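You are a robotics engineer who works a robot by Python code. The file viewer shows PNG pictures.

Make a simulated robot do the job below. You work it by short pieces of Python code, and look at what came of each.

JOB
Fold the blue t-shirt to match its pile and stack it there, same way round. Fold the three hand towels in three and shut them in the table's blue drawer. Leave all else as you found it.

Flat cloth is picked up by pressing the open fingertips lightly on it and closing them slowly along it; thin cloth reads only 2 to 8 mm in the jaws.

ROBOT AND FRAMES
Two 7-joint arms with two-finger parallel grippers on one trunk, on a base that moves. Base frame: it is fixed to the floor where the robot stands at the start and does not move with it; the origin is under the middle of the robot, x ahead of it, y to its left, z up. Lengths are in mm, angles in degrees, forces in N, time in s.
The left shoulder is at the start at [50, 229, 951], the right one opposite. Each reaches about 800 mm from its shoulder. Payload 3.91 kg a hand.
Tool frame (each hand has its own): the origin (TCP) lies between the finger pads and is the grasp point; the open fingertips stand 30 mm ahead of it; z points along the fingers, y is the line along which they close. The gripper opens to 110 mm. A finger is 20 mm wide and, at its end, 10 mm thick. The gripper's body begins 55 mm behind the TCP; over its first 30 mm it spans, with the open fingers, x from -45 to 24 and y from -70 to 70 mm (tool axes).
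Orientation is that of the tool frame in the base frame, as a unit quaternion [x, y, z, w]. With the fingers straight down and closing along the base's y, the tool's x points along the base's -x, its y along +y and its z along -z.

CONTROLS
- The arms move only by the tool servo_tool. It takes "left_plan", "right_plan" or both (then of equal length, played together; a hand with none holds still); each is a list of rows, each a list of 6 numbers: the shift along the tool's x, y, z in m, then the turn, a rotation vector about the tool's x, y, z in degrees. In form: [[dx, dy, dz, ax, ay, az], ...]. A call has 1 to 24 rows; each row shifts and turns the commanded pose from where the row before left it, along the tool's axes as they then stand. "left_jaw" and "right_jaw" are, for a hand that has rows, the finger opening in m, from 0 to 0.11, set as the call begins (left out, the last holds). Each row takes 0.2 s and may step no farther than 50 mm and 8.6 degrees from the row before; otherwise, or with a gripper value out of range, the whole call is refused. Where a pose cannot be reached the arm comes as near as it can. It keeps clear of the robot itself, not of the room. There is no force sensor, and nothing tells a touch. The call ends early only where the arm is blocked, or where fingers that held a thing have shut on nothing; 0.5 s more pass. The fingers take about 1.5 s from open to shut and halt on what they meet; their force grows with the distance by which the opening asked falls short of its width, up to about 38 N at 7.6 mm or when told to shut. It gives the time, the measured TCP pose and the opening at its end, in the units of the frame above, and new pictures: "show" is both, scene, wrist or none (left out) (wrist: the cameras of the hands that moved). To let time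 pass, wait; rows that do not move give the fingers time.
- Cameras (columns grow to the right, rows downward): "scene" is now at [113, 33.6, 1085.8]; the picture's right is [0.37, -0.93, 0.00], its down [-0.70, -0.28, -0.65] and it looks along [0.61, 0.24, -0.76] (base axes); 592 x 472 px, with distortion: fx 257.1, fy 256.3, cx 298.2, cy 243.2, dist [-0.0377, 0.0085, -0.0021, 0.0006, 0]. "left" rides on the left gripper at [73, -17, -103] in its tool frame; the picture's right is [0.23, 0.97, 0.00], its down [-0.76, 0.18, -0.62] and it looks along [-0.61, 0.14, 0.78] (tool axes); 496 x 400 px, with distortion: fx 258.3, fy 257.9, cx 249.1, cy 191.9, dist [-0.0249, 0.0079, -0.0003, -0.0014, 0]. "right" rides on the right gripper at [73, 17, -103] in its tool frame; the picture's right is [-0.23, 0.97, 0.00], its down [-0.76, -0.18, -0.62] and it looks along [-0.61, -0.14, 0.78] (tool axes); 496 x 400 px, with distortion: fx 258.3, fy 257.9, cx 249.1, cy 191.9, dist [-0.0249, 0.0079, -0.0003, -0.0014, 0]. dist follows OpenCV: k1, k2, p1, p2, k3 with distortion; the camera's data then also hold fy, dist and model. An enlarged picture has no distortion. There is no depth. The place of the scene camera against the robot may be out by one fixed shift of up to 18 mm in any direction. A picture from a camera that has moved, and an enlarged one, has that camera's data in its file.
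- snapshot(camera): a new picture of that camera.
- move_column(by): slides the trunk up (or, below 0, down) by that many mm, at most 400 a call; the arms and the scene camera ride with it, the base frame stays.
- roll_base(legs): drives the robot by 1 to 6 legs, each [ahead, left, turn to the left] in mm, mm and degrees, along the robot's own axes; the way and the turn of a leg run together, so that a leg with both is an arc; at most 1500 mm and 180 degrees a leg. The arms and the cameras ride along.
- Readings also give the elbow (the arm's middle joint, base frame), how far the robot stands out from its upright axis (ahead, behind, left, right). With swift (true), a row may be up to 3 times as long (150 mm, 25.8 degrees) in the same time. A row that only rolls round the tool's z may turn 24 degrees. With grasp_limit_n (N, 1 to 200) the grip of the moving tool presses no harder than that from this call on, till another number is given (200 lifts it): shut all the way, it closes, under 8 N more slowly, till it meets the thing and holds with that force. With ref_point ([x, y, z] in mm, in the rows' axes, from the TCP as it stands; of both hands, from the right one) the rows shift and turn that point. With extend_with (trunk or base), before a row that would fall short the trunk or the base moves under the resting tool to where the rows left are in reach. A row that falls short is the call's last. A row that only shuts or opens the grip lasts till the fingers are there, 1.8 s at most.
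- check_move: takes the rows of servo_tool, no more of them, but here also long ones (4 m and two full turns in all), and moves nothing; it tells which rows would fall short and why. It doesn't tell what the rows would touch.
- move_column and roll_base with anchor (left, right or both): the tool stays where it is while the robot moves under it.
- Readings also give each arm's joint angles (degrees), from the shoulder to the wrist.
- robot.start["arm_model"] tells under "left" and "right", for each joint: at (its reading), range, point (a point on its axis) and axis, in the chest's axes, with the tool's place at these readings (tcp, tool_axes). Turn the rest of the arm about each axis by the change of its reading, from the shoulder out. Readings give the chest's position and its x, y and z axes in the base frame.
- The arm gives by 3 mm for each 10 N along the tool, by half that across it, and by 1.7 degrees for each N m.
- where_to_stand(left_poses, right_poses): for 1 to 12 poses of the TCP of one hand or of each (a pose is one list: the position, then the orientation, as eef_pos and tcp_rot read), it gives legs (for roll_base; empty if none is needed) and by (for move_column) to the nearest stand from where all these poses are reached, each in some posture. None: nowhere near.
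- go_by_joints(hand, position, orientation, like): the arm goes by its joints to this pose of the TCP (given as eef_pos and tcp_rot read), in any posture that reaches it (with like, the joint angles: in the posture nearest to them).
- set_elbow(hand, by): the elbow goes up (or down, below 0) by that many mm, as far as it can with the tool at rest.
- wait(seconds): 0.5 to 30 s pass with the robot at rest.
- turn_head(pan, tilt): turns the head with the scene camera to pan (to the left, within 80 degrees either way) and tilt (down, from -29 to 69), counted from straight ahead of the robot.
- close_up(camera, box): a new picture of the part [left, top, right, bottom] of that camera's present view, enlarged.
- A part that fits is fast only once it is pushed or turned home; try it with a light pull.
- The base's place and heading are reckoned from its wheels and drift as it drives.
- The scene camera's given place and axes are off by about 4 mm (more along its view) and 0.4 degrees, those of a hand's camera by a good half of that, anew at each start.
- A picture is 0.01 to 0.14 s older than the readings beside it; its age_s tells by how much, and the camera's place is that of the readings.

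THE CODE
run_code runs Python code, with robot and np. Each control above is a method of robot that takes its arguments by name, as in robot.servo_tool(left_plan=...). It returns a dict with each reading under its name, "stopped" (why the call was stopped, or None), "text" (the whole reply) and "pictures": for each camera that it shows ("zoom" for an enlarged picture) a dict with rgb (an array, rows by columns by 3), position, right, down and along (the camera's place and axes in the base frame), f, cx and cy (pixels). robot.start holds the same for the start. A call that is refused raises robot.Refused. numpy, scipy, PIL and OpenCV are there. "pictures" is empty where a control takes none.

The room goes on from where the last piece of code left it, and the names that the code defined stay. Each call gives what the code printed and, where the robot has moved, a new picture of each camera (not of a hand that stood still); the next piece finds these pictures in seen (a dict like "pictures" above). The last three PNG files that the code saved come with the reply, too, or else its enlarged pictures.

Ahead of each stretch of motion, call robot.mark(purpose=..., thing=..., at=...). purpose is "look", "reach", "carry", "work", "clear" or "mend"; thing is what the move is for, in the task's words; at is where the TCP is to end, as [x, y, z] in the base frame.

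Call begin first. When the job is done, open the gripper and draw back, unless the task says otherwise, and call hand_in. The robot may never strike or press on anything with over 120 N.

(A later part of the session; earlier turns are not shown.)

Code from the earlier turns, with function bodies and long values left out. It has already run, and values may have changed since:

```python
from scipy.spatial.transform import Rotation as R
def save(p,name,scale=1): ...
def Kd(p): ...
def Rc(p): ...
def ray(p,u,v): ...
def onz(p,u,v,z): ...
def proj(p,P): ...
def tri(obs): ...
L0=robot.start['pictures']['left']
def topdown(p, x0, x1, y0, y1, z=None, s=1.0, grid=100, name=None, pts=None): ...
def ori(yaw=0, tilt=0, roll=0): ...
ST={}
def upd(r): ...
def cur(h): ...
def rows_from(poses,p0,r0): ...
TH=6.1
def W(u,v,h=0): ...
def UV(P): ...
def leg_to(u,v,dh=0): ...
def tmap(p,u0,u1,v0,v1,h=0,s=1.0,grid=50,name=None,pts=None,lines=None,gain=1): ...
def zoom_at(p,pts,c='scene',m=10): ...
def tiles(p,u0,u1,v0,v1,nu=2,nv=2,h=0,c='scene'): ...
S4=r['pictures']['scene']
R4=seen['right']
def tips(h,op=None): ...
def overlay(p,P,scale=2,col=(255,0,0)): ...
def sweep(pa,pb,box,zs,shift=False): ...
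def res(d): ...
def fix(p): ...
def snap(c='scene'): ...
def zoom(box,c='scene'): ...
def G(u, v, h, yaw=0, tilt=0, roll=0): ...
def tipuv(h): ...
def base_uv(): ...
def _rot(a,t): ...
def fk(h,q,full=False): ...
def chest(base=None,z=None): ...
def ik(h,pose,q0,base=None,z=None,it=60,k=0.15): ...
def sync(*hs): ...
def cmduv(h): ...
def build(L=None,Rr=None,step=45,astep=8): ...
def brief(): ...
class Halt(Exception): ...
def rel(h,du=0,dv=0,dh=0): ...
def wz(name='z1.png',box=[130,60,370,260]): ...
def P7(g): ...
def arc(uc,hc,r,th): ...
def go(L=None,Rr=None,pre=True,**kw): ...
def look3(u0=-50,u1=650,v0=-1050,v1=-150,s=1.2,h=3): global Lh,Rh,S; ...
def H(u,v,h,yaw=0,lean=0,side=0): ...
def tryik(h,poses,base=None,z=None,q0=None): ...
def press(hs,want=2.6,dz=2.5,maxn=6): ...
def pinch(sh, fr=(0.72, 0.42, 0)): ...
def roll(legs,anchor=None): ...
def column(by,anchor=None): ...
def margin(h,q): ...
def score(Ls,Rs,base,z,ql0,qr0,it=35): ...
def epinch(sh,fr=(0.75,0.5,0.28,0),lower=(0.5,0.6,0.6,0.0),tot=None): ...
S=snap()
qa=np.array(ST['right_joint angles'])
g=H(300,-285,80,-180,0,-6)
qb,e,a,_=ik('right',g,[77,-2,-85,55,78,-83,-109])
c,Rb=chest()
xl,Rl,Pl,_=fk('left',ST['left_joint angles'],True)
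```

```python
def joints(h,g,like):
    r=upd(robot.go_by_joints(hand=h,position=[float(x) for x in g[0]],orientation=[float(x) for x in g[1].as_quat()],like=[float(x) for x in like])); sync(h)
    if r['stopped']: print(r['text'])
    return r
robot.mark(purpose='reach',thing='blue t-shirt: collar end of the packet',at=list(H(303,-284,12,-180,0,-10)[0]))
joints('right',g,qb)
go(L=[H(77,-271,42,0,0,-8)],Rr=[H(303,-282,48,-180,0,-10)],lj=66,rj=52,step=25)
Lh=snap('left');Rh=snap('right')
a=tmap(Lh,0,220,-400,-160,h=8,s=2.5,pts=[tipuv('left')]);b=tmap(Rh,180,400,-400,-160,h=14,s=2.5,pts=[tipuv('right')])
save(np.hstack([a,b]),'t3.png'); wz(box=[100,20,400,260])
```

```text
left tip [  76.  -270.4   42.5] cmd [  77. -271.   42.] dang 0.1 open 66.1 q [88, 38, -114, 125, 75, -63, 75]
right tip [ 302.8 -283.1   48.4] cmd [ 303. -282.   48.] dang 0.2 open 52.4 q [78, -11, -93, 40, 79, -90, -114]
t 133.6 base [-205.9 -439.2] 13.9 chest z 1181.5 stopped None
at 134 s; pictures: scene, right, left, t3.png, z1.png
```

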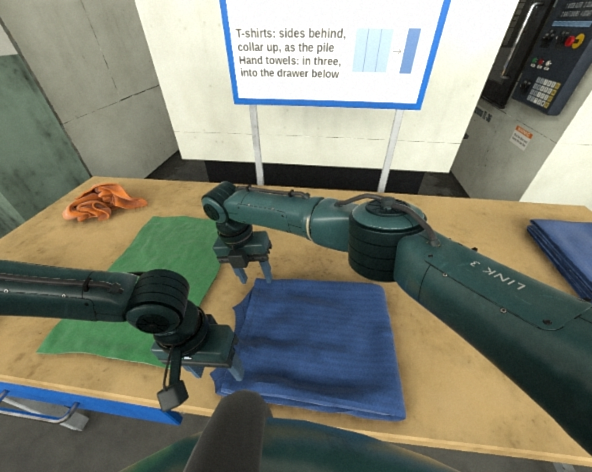

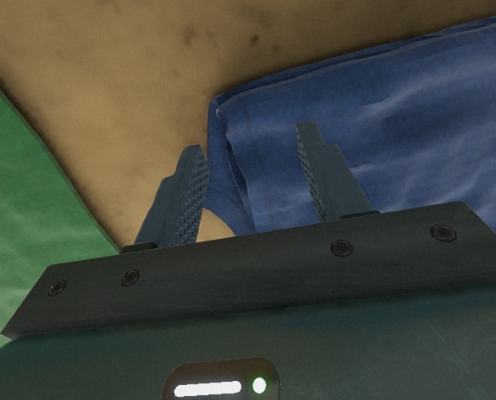

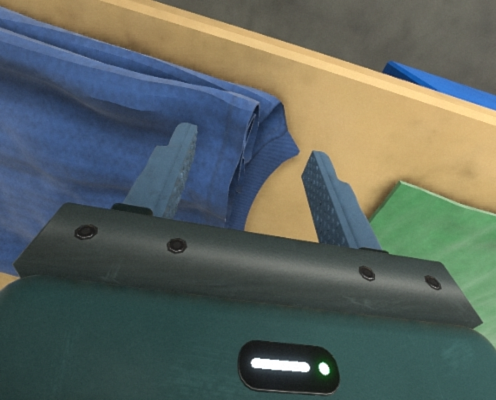

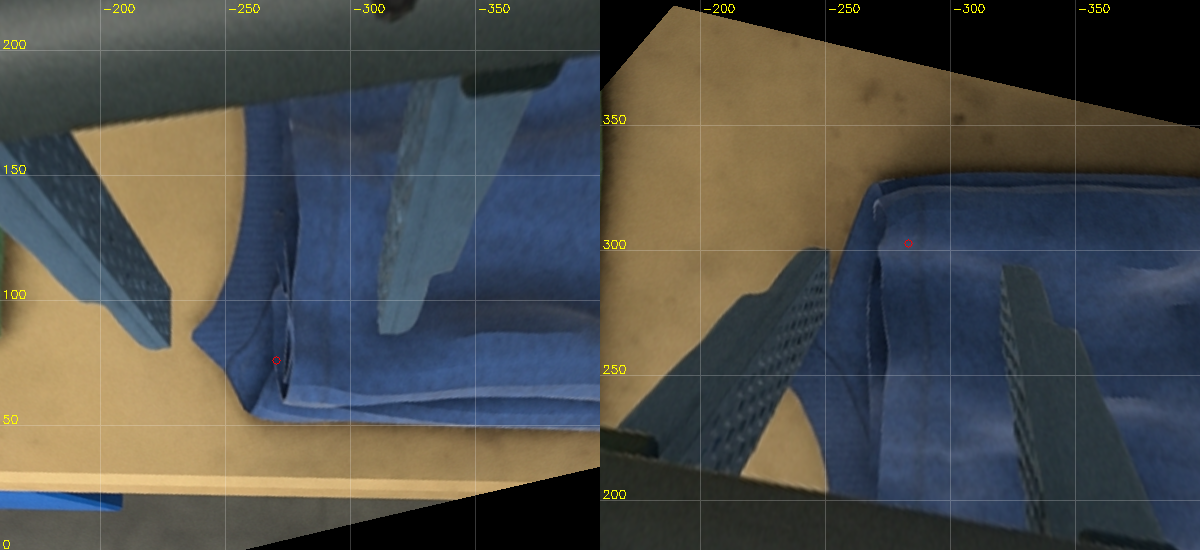

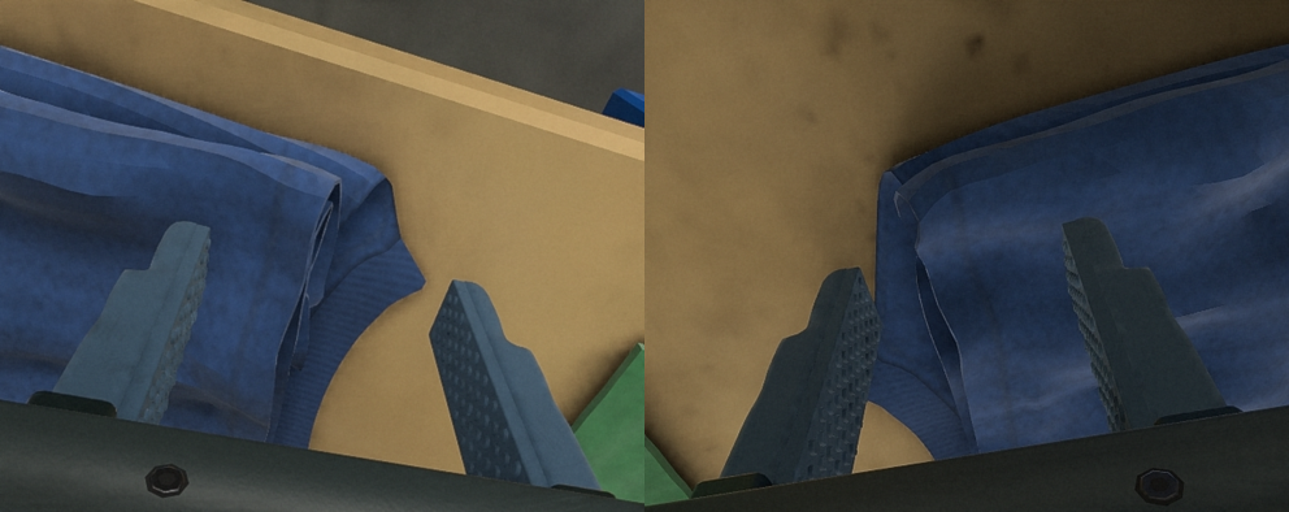

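```python
def EP(u,v,h,d,yaw,op,t):
    # pose from the inner pad's tip (u,v,h); d = unit vector to the outer finger; t = tilt that lowers the outer finger
    d=np.array(d,float); d/=np.linalg.norm(d)
    c=np.array([u,v])+d*op/2*np.cos(np.radians(t)); hc=h-op/2*np.sin(np.radians(t))
    ax=np.array([-d[1],d[0],0])
    q=R.from_euler('z',TH,degrees=True)*R.from_rotvec(ax*t,degrees=True)*R.from_euler('z',yaw,degrees=True)*R.from_quat([0,1,0,0])
    return (W(c[0],c[1],hc)-q.apply([0,0,30]),q)
print((EP(77,-304,46.6,(0,1),0,66,8)[1].inv()*H(77,-271,42,0,0,-8)[1]).magnitude())
def edge_close(E,fr=(0.78,0.58,0.4,0.26,0),endop=10):
    # E: hand -> dict(u,v,d,yaw,op,t0,t1)
    hin={h:cmduv(h)[2]+e['op']/2*np.sin(np.radians(e['t0'])) for h,e in E.items()}
    for f in fr:
        w={}
        for h,e in E.items():
            op=max(e['op']*f,endop); th=(e['op']+5)*np.sin(np.radians(e['t0']))
            t=min(e['t1'],np.degrees(np.arcsin(min(1,th/(op+5)))))
            w[h]=[EP(e['u'],e['v'],hin[h],e['d'],e['yaw'],op,t)]*(2 if f==0 else 1)
        go(L=w.get('left'),Rr=w.get('right'),lj=E['left']['op']*f if 'left' in E else None,rj=E['right']['op']*f if 'right' in E else None,quiet=True,pre=False)
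    brief()
E={'left':dict(u=79,v=-309,d=(0,1),yaw=0,op=77,t0=7.5,t1=15),'right':dict(u=299,v=-306,d=(0,1),yaw=-180,op=55,t0=10,t1=15)}
def ep(h,hh): e=E[h]; return EP(e['u'],e['v'],hh,e['d'],e['yaw'],e['op'],e['t0'])
go(L=[ep('left',32),ep('left',10)],Rr=[ep('right',38),ep('right',16)],lj=77,rj=55,step=[8,8],quiet=True)
press(['left','right'],want=3)
wz('z2.png',box=[100,20,400,260])
edge_close(E)
wz(box=[100,20,400,260])
```

```text
0.0
{'left': (np.float64(5.9), np.float64(5.0)), 'right': (np.float64(12.2), np.float64(11.2))}
{'left': (np.float64(5.5), np.float64(2.5)), 'right': (np.float64(12.1), np.float64(8.7))}
STOPPED/OFF stopped in row 1 (left hand): the held thing left the tool; the commanded pose is now the measured one 4.0397394185864535 
 time: 138.2
left_eef_pos: [582.7, -268.4, 834.2]
left_tcp_rot: [-0.055, 0.993, -0.1, 0.006]
left_opening: 43.0
left_joint angles: [81.4, 37.3, -114.2, 120.8, 71.2, -57.9, 74.1]
left_elbow: [462.9, 22.1, 1135.2]
right_eef_pos: [802.7, -252.0, 839.8]
right_tcp_rot: [0.989, 0.052, 0.009, 0.135]
right_opening: 31.6
right_joint angles: [73.7, -16.7, -95.5, 28.6, 75.3, -89.6, -118.1]
right_elbow: [665.0, -461.1, 1097.9]
left joints allow a turn about the tool's z of: [260.0, -100.0]
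right joints allow a turn about the tool's z of: [290.0, -50.0]
trunk travel left (down, up): [-402.0, 101.0]
robot x, y, heading: [317.0, -458.7, 20.0]
stands out: [630.0, 300.0, 470.0, 300.0]
chest position: [314.1, -459.8, 1181.3]
chest axes: [[0.9399, 0.3414, 0.0006], [-0.3414, 0.9399, 0.0001], [-0.0005, -0.0003, 1.0]]
head pan, tilt: [-8.0, 42.0]
stopped in row 1 (left hand): the held thing left the tool; the commanded pose is now the measured one
left tip [  78.6 -284.3    5.8] cmd [  79.  -287.2    2.7] dang 1.0 open 43.0 q [81, 37, -114, 121, 71, -58, 74]
right tip [ 299.2 -293.4   11.9] cmd [ 299.  -290.6    9.4] dang 0.6 open 31.6 q [74, -17, -96, 29, 75, -90, -118]
t 138.2 base [-205.8 -439.3] 13.9 chest z 1181.3 stopped stopped in row 1 (left hand): the held thing left the tool; the commanded pose is now the measured one
Traceback (most recent call last):
  File "code58", line 26, in <module>
    edge_close(E)
    ~~~~~~~~~~^^^
  File "code58", line 19, in edge_close
    go(L=w.get('left'),Rr=w.get('right'),lj=E['left']['op']*f if 'left' in E else None,rj=E['right']['op']*f if 'right' in E else None,quiet=True,pre=False)
    ~~^^^^^^^^^^^^^^^^^^^^^^^^^^^^^^^^^^^^^^^^^^^^^^^^^^^^^^^^^^^^^^^^^^^^^^^^^^^^^^^^^^^^^^^^^^^^^^^^^^^^^^^^^^^^^^^^^^^^^^^^^^^^^^^^^^^^^^^^^^^^^^^^^^^^^^
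  File "code28", line 10, in go
    return _go(L,Rr,**kw)
  File "code21", line 43, in go
    print('STOPPED/OFF',r['stopped'],err,'\n',r['text']); brief(); sync(*P.keys()); raise Halt()
                                                                                    ^^^^^^^^^^^^
Halt
at 138 s; pictures: scene, right, left, z2.png
```

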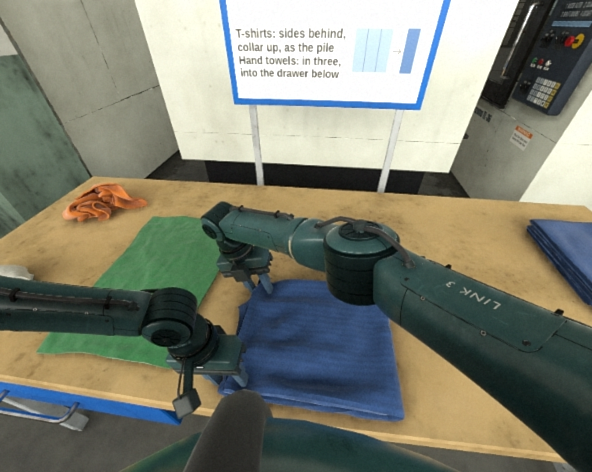

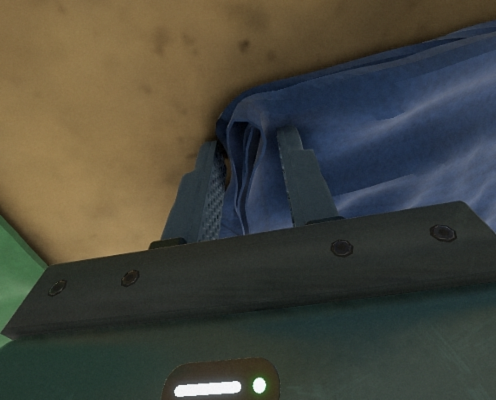

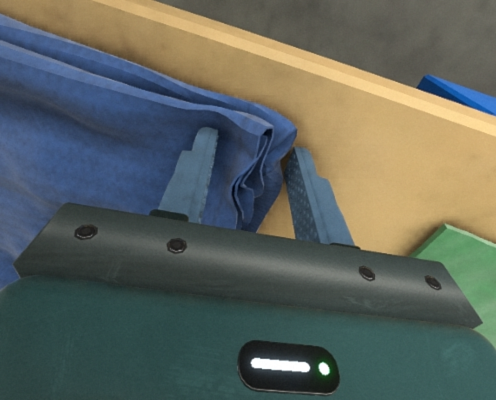

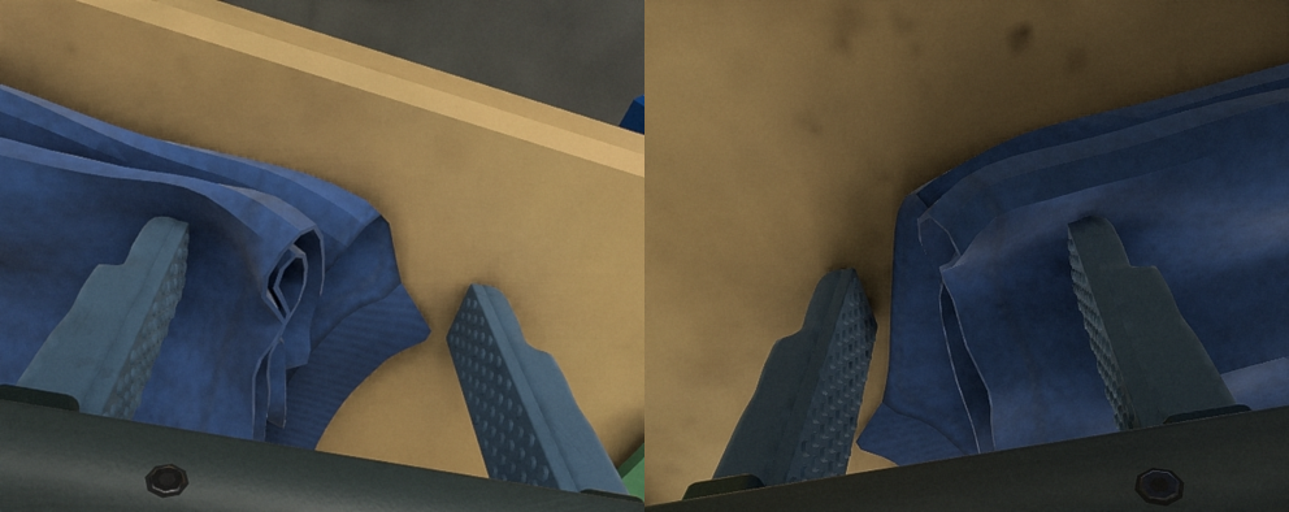

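```python
wz(box=[150,70,350,240])
save(zoom([195,335,275,405]),'z2.png',1.3); save(zoom([225,255,305,315]),'z3.png',1.3)
```

```text
at 138 s; pictures: z1.png, z2.png, z3.png
```

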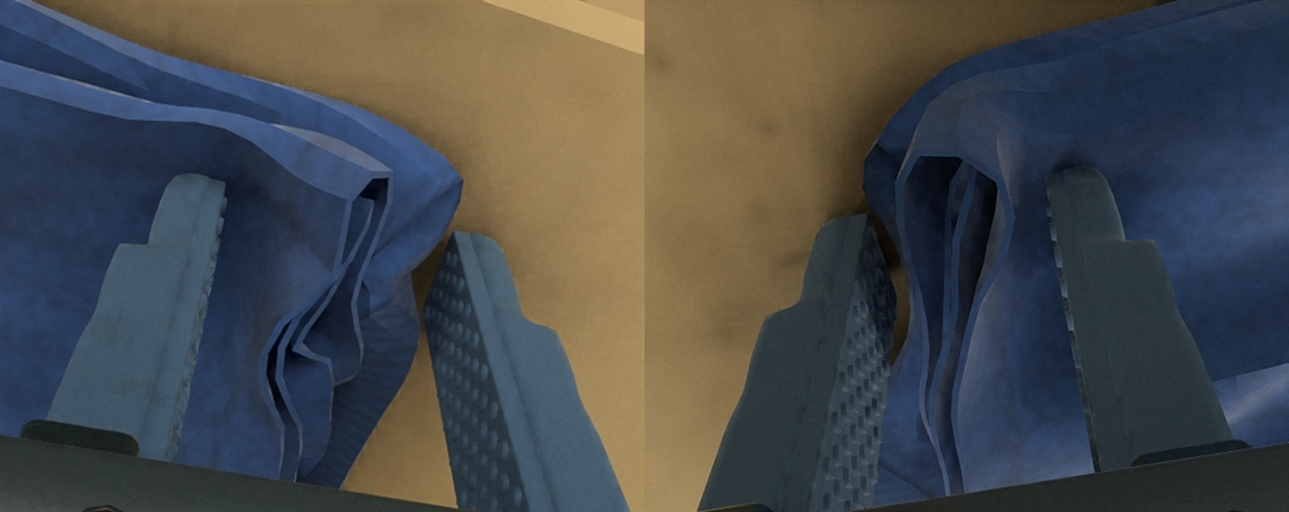

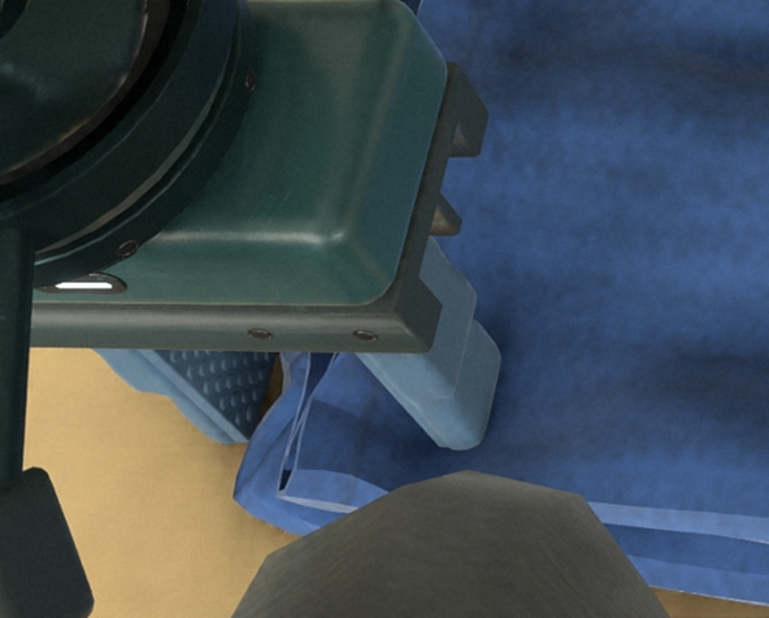

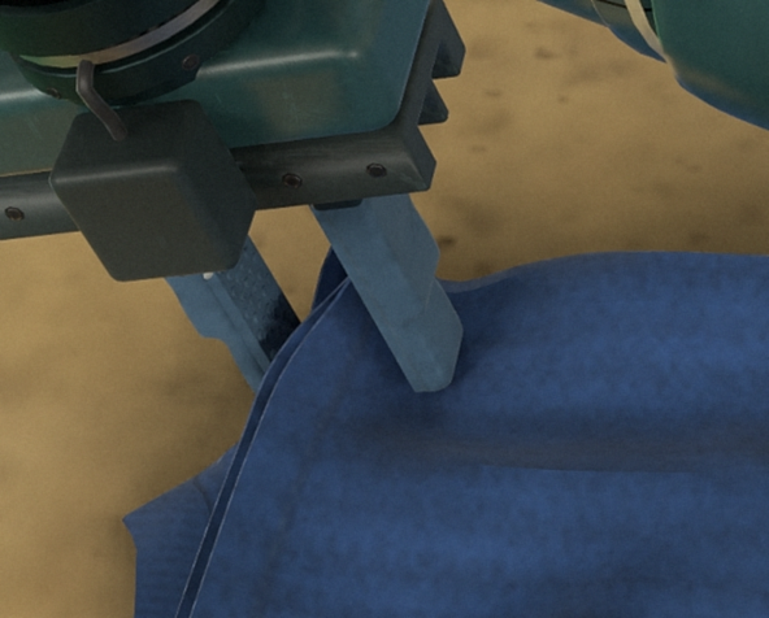

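```python
hinL=5.8+21.5*np.sin(np.radians(11.5))-2.5; hinR=11.9+15.8*np.sin(np.radians(15))-2.2
go(L=[EP(79,-307,hinL,(0,1),0,28,14)],Rr=[EP(299,-307,hinR,(0,1),-180,22,15)],lj=27,rj=21,quiet=True,pre=False)
go(L=[EP(79,-308,hinL,(0,1),0,18,14),EP(79,-308,hinL,(0,1),0,13,14)],Rr=[EP(299,-307,hinR,(0,1),-180,16,15),EP(299,-307,hinR,(0,1),-180,13,15)],lj=0,rj=0,pre=False)
wz(box=[130,50,370,250])
save(zoom([195,335,275,405]),'z2.png',1.3); save(zoom([225,255,305,315]),'z3.png',1.3)
```

```text
left tip [  79.6 -301.9    9.2] cmd [  79.  -301.7    6. ] dang 0.3 open 8.0 q [80, 36, -113, 120, 72, -56, 74]
right tip [ 299.6 -299.9   14.5] cmd [ 299.  -300.7   12.1] dang 0.3 open 9.0 q [74, -14, -95, 34, 75, -90, -116]
t 140.3 base [-205.9 -439.3] 13.9 chest z 1181.5 stopped None
at 140 s; pictures: scene, right, left, z1.png, z2.png, z3.png
```

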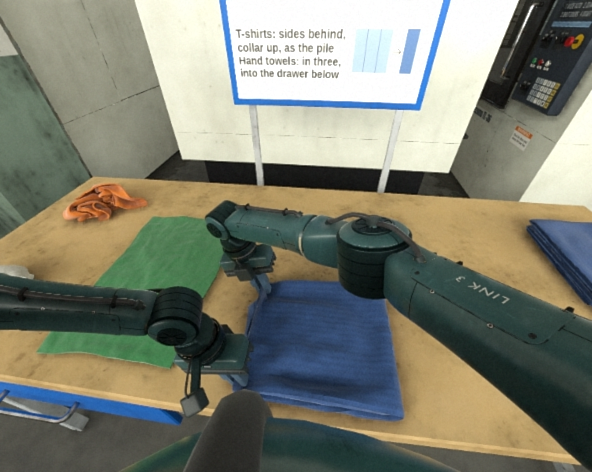

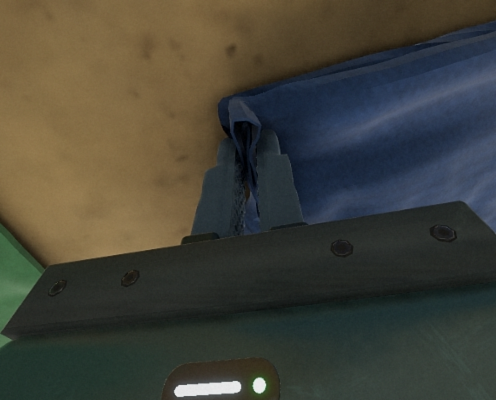

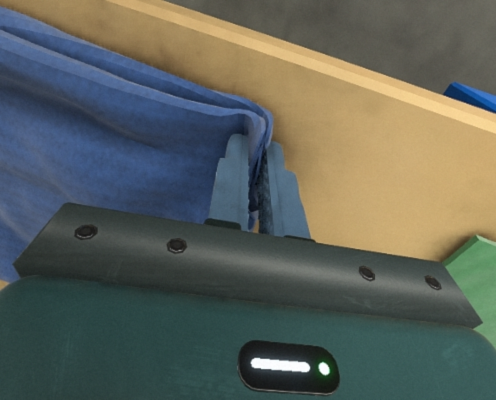

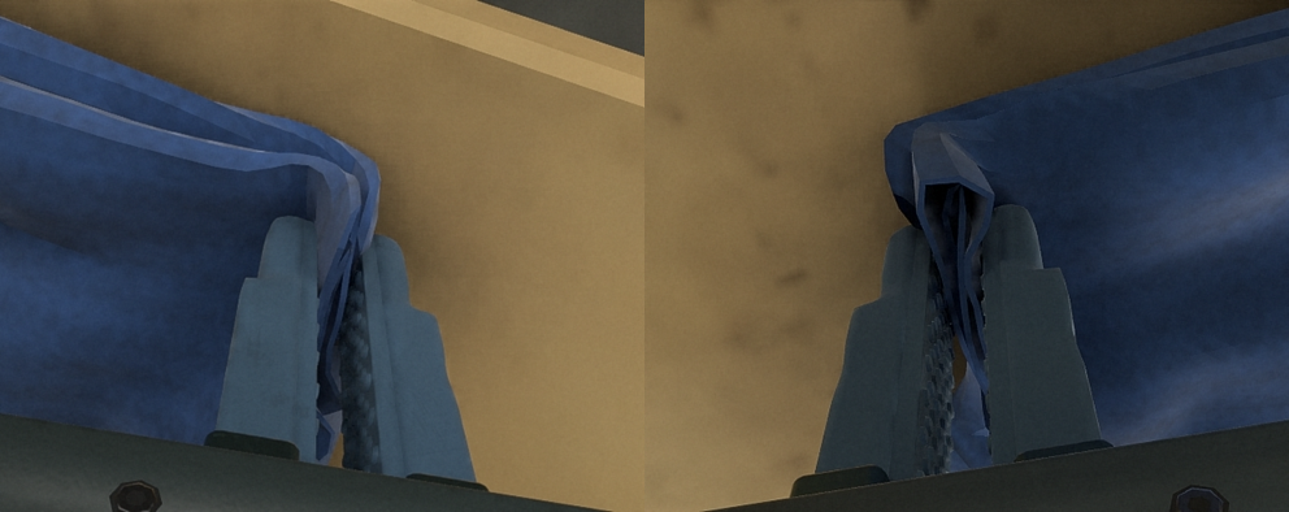

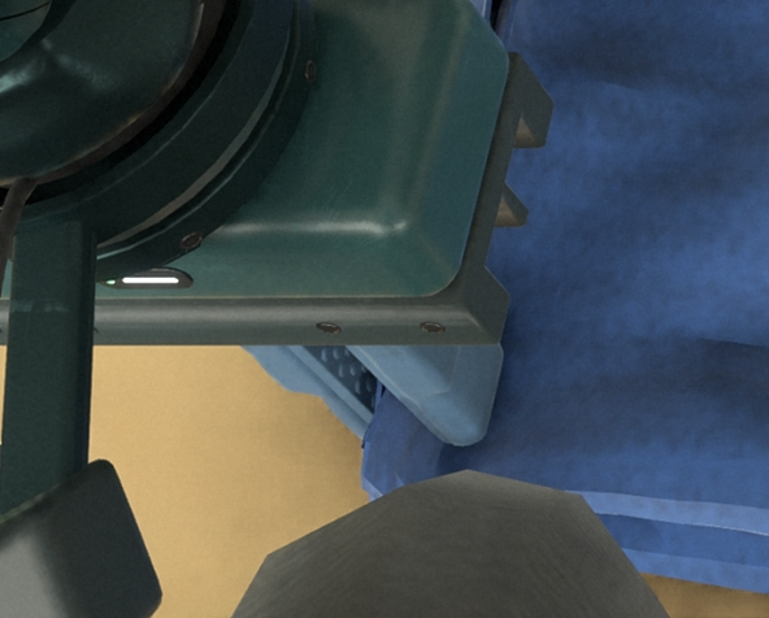

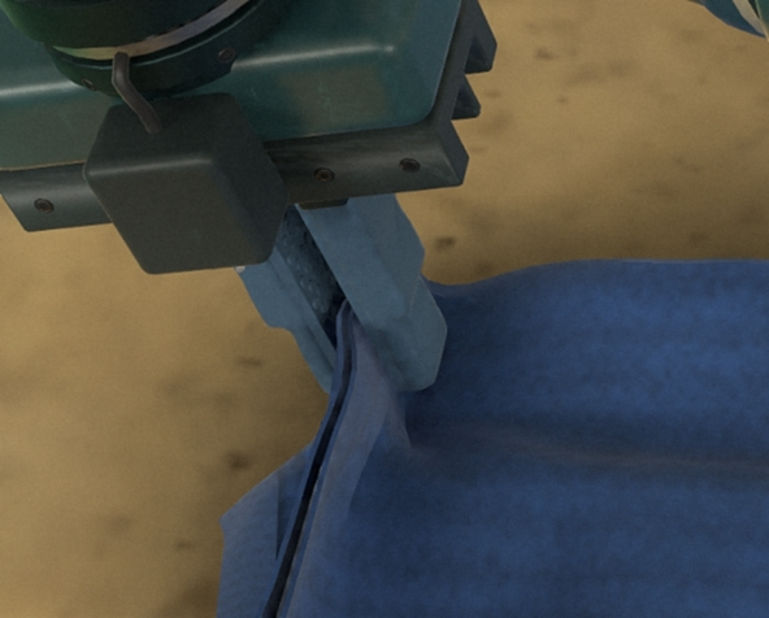

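```python
robot.mark(purpose='carry',thing='blue t-shirt',at=list(H(200,-450,400)[0]))
go(L=[H(79,-304,25,0,0,-12),H(79,-345,110,0,0,-6)],Rr=[H(299,-303,31,-180,0,-12),H(299,-344,116,-180,0,-6)],step=[10,25])
wz(box=[100,20,400,260])
save(zoom([170,235,420,425]),'z2.png',1.6)
```

```text
left tip [  79.4 -344.2  110.6] cmd [  79. -345.  110.] dang 0.3 open 6.7 q [93, 24, -104, 124, 86, -72, 86]
right tip [ 299.3 -343.   115.5] cmd [ 299. -344.  116.] dang 0.2 open 8.3 q [82, 9, -86, 69, 80, -96, -106]
t 142.1 base [-205.9 -439.3] 13.9 chest z 1181.2 stopped None
at 143 s; pictures: scene, right, left, z1.png, z2.png
```

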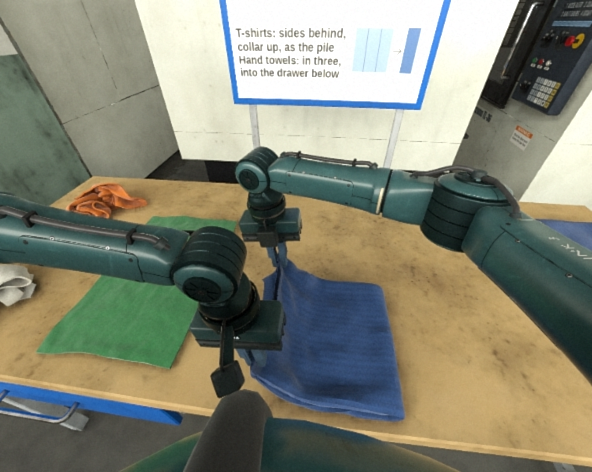

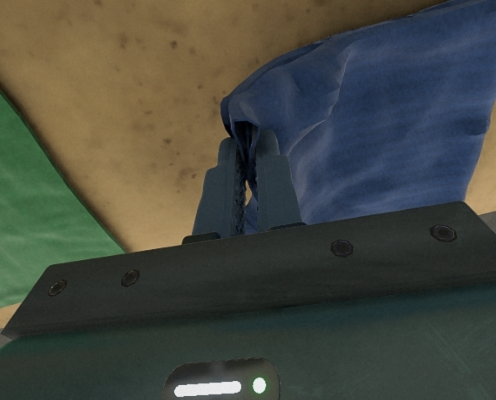

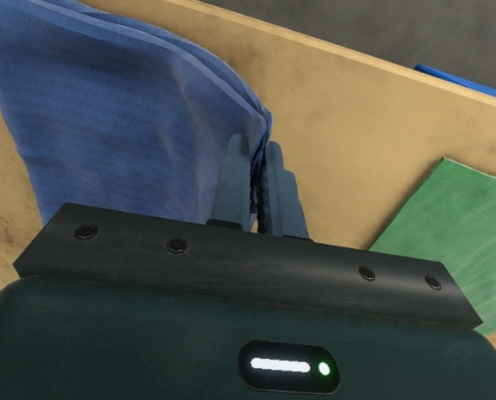

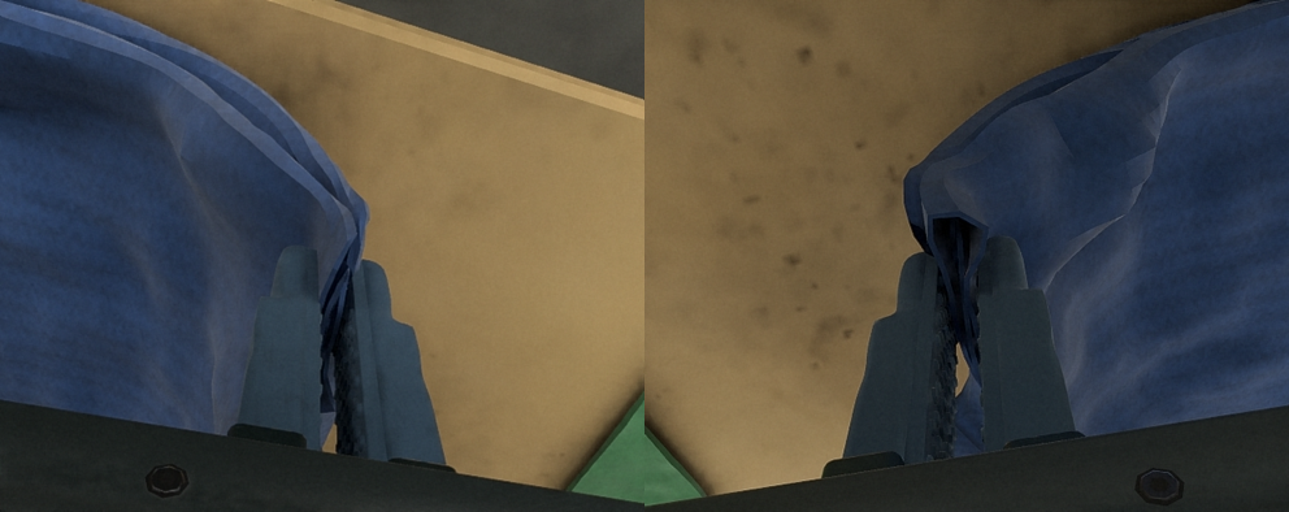

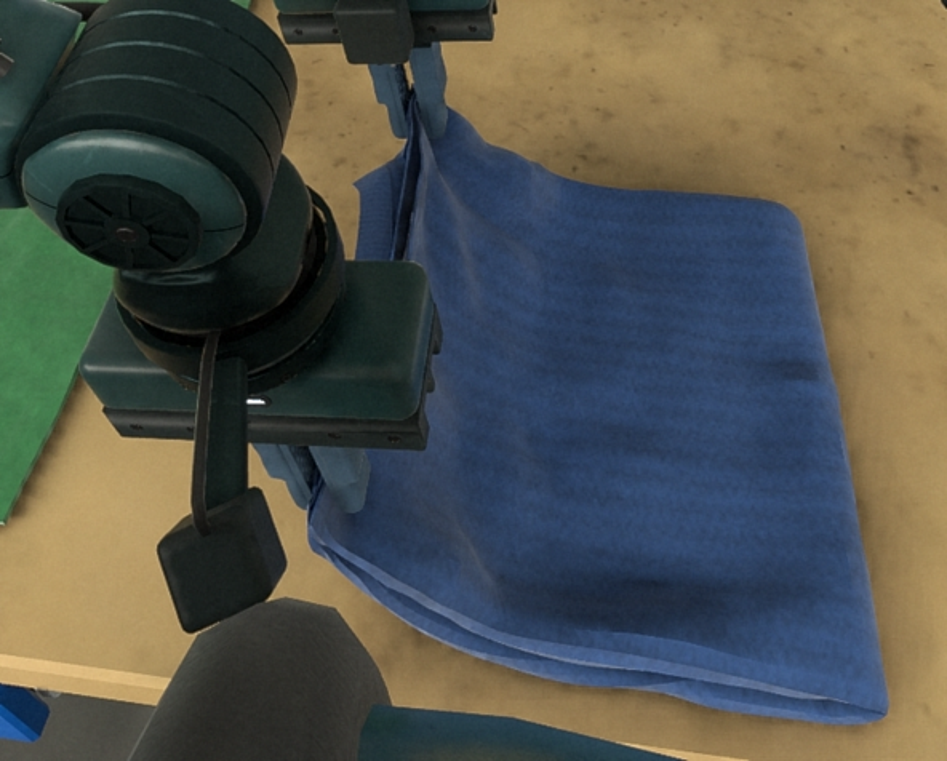

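```python
def pair(cu,cv,h,rot,lean,half=110,dhr=5,yaws=(-90,-270)):
    out=[]
    for s,yaw,dh in((1,yaws[0],0),(-1,yaws[1],dhr)):
        a=np.radians(rot); u=cu-s*half*np.sin(a); v=cv+s*half*np.cos(a)
        q=R.from_euler('z',TH+rot,degrees=True)*R.from_euler('y',-lean,degrees=True)*R.from_euler('z',yaw,degrees=True)*R.from_quat([0,1,0,0])
        out.append((W(u,v,h+dh)-q.apply([0,0,30]),q))
    return out
def gop(ps,**kw): return go(L=[p[0] for p in ps],Rr=[p[1] for p in ps],**kw)
ps=[pair(189,-470,260,90,-3),pair(195,-480,330,90,0),pair(205,-455,375,70,8),pair(215,-410,395,50,16),pair(225,-370,400,32,22),pair(228,-335,400,14,28)]
gop(ps,check=True)
gop(ps,step=[30,25,22,22,22,22],astep=5)
S=snap(); save(S,'s.png',1.5)
```

```text
19 rows; every row is in reach
left tip [ 202.4 -227.6  399.6] cmd [ 201.4 -228.3  400. ] dang 0.2 open 6.7 q [123, 35, -86, 110, 96, -94, -15]
right tip [ 255.4 -440.1  403.6] cmd [ 254.6 -441.7  405. ] dang 0.3 open 7.7 q [126, 36, -90, 110, 98, -92, -16]
t 149.7 base [-205.9 -439.3] 13.9 chest z 1181.8 stopped None
at 150 s; pictures: scene, right, left, s.png
```

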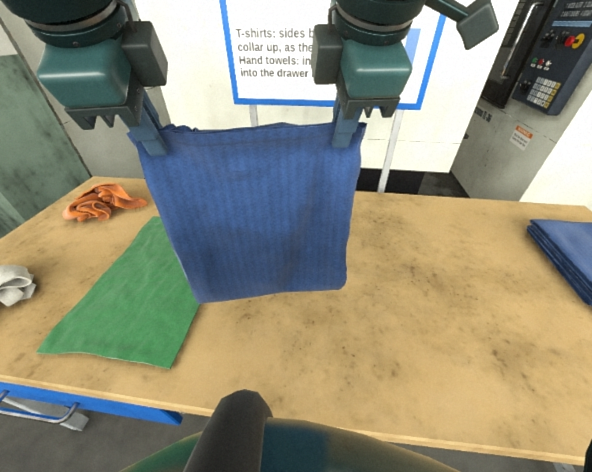

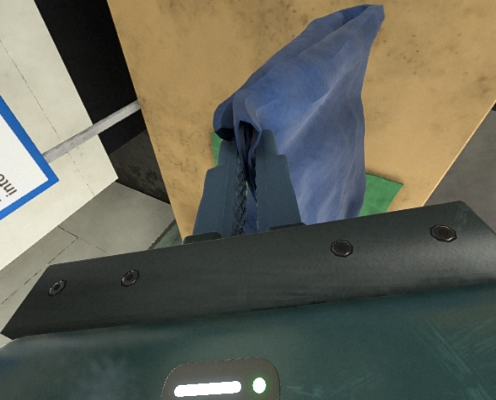

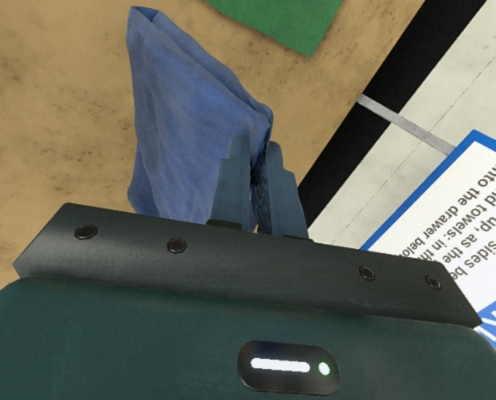

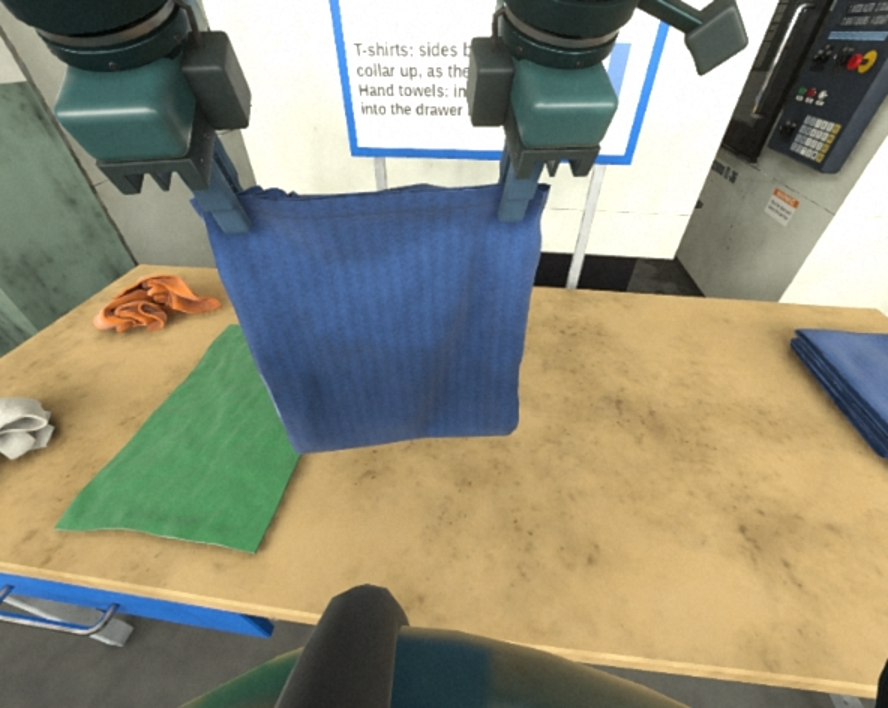

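```python
S4f=fix(S4)
for nm,uv,z in [('foot',(430,399),0),('rear foot?',(409,338),100)]:
    print(nm,UV(onz(S4f,*uv,z)))
o,r=ray(S4f,505,326)
for z in (700,740,770): print(UV(o+r*(z-o[2])/r[2]))
print(tri([(S4f,430,399),(R4,181,63)]),UV(tri([(S4f,430,399),(R4,181,63)])[0]))
for cu,h,ln in ((620,380,70),(590,340,70)):
    ps=[pair(cu,-1222,h,0,ln),pair(335,-1222,72,0,60)]
    r=robot.where_to_stand(left_poses=[P7(p[0]) for p in ps],right_poses=[P7(p[1]) for p in ps]); print(r['text'])
    if r['legs']:
        x,y,hd=ST['robot x, y, heading']; a=np.radians(hd); l=r['legs'][0]
        print(UV([x+l[0]*np.cos(a)-l[1]*np.sin(a),y+l[0]*np.sin(a)+l[1]*np.cos(a)]))
```

```text
foot [   43.1 -1372.   -799. ]
rear foot? [  317.1 -1360.8  -699. ]
[   37.9 -1347.7   -99. ]
[   20.5 -1308.8   -59. ]
[    7.4 -1279.7   -29. ]
(array([  665.3, -1344.7,    24.4]), [8.9, 8.9]) [   46.4 -1357.3  -774.6]
legs: None
by: None
legs: [[-75.0, -600.0, 0.0], [0.0, 0.0, -15.0]]
by: 0.0
[ -134.6 -1039.7]
at 150 s; pictures: scene
```

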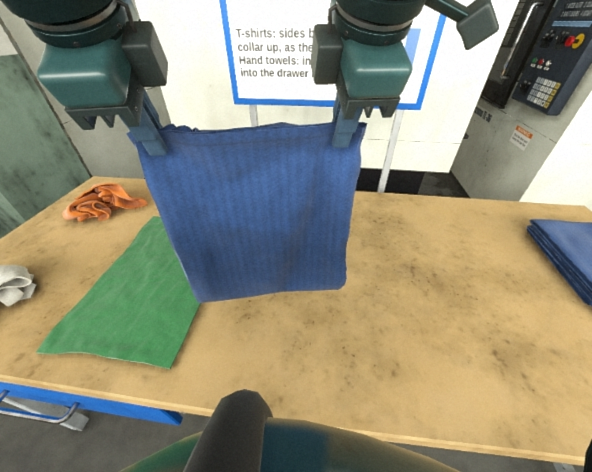

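```python
def camfrom(h,pose,base):
    p,q=pose; s=-1 if h=='left' else 1
    M=q.as_matrix(); c,Rb=chest(base,0); Bi=Rb.inv().as_matrix()
    d=dict(L0); d['position']=Bi@(p+M@np.array([73,17*s,-103])-c)
    d['right']=Bi@M@np.array([-0.23*s,0.97,0]); d['down']=Bi@M@np.array([-0.76,-0.18*s,-0.62]); d['along']=Bi@M@np.array([-0.61,-0.14*s,0.78]); return d
cA=camfrom('left',G(-164.8,-418.3,34.3,tilt=-20),(-390.1,-664.3,-0.3))
cB=camfrom('left',G(72.5,-418,177.4,tilt=-28),(-164.4,-667.7,0))
cC=camfrom('right',G(47.4,-890,85,tilt=-28),(-164.4,-667.7,0))
cD=camfrom('right',G(-54.9,-890.5,30.6,tilt=-20),(-390.1,-664.3,-0.3))
print('right knee inner disc',tri([(cA,48,41),(cB,92,63)]))
print('left knee inner disc',tri([(cC,424,71),(camfrom('left',H(80,-399.8,90,-70,-5),(-250,-661.3,-0.2)),150,42)]))
print('left knee front',tri([(cA,180,83),(cC,440,86)]))
print('right knee front',tri([(cA,50,73),(cD,295,30)]))
for B in [(-175,-1100,0),(-175,-1100,-8),(-160,-1100,-8),(-175,-1120,-5)]:
    for z in (1181,1230):
        ps=[pair(400,-1222,400,0,45),pair(610,-1222,365,0,70),pair(480,-1222,215,0,65),pair(335,-1222,72,0,60),pair(270,-1222,72,0,35)]
        print(B,z,[round(score([p[0]],[p[1]],B,z,[90,20,-85,70,40,-60,-20],[90,20,-85,70,40,-60,-20]),1) for p in ps])
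```

```text
right knee inner disc (array([170.2,  26.2, 672.3]), [16.1, 16.1])
left knee inner disc (array([123.3, 132.1, 411.9]), [4.8, 4.8])
left knee front (array([177.5, 135.4, 454.7]), [8.6, 8.6])
right knee front (array([ 206.9, -129.9,  401.9]), [16.7, 16.7])
(-175, -1100, 0) 1181 [np.float64(26.7), np.float64(19.1), np.float64(34.2), np.float64(22.4), np.float64(14.5)]
(-175, -1100, 0) 1230 [np.float64(28.0), np.float64(19.9), np.float64(33.4), np.float64(29.5), np.float64(19.6)]
(-175, -1100, -8) 1181 [np.float64(23.5), np.float64(34.7), np.float64(35.9), np.float64(21.6), np.float64(20.9)]
(-175, -1100, -8) 1230 [np.float64(24.7), np.float64(35.3), np.float64(38.5), np.float64(26.5), np.float64(25.3)]
(-160, -1100, -8) 1181 [np.float64(22.7), np.float64(36.8), np.float64(33.4), np.float64(19.1), np.float64(17.9)]
(-160, -1100, -8) 1230 [np.float64(23.8), np.float64(37.3), np.float64(35.9), np.float64(24.2), np.float64(22.9)]
(-175, -1120, -5) 1181 [np.float64(24.8), np.float64(32.8), np.float64(38.4), np.float64(24.3), np.float64(18.6)]
(-175, -1120, -5) 1230 [np.float64(26.1), np.float64(33.4), np.float64(41.0), np.float64(29.2), np.float64(23.6)]
at 150 s; pictures: none, as the robot has not moved
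```

```python
robot.mark(purpose='carry',thing='blue t-shirt',at=list(W(260,-1140,430)))
roll([leg_to(-190,-1090,-6)]); brief()
S=snap(); save(S,'s.png',1.5)
tmap(S,-50,850,-1550,-800,h=0,s=1,name='t.png',gain=1.2);
```

```text
left tip [  268.1 -1049.5   399.1] cmd [  268.1 -1049.5   399.1] dang 0.0 open 6.7 q [123, 35, -87, 110, 96, -94, -15]
right tip [  246.7 -1267.6   403.8] cmd [  246.7 -1267.6   403.8] dang 0.0 open 7.7 q [126, 36, -90, 110, 98, -92, -16]
t 156.6 base [ -187.8 -1110.1] -5.4 chest z 1181.8 stopped None
at 157 s; pictures: scene, right, left, s.png, t.png
```

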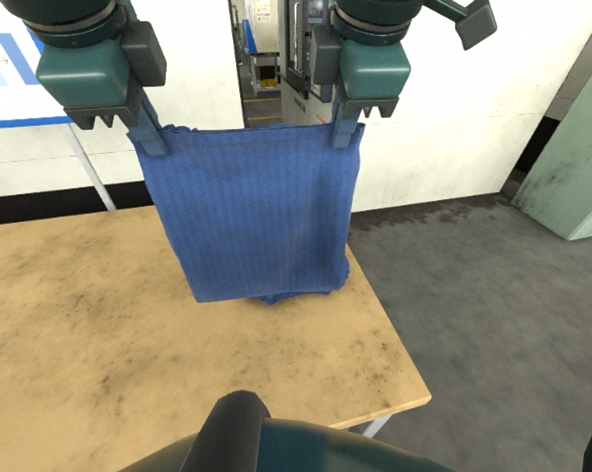

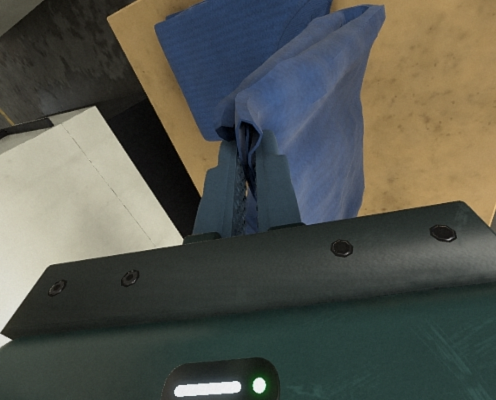

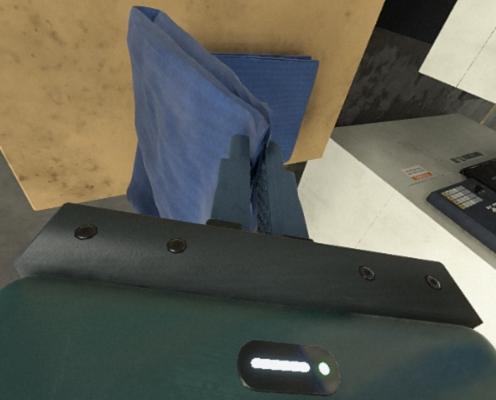

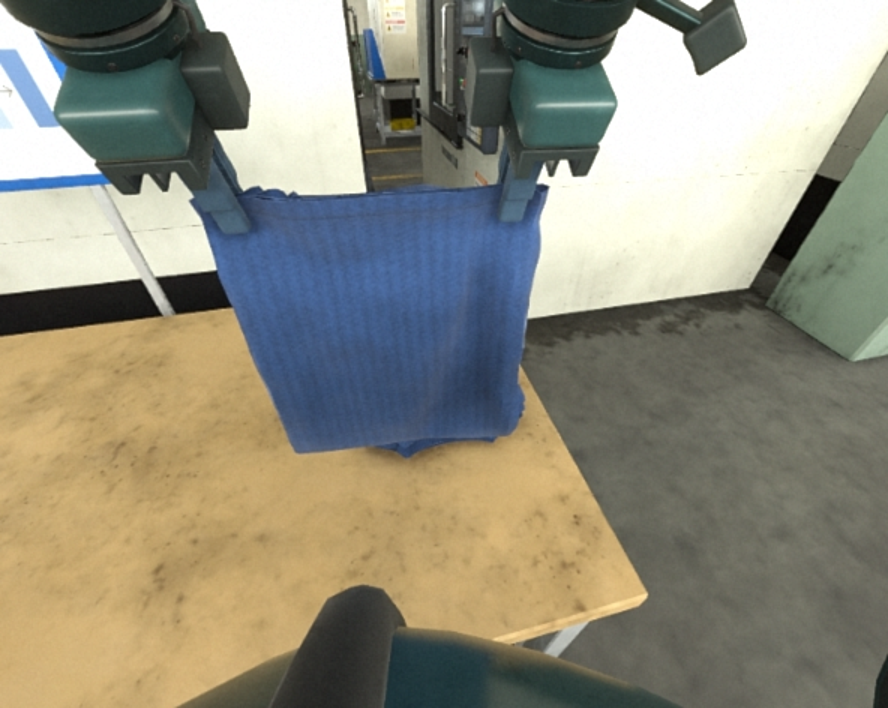

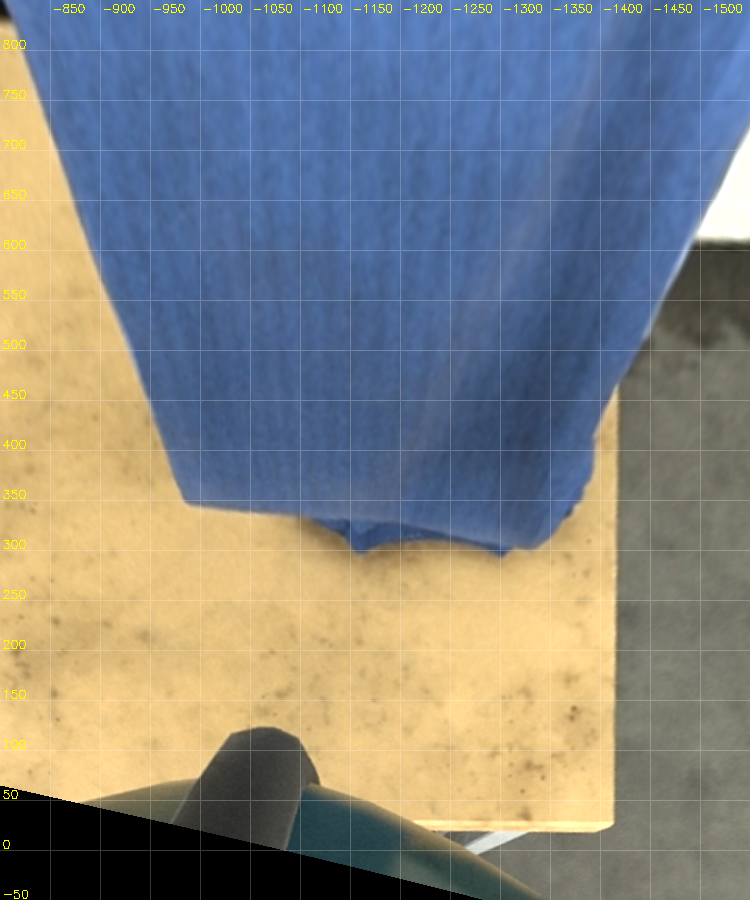

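```python
zl=zoom([200,30,340,180],'left'); zr=zoom([140,0,340,160],'right')
save(zl,'z1.png',1.6); save(zr,'z2.png',1.6); print(zl['rgb'].shape,zr['rgb'].shape)
Lh=snap('left');Rh=snap('right')
a=tmap([Lh,zl],200,800,-1480,-1000,h=45,s=1.4,gain=1.3);b=tmap([Rh,zr],200,800,-1480,-1000,h=50,s=1.4,gain=1.3)
save(np.hstack([a,b]),'t3.png')
```

```text
(394, 496, 3) (394, 496, 3)
at 163 s; pictures: z1.png, z2.png, t3.png
```

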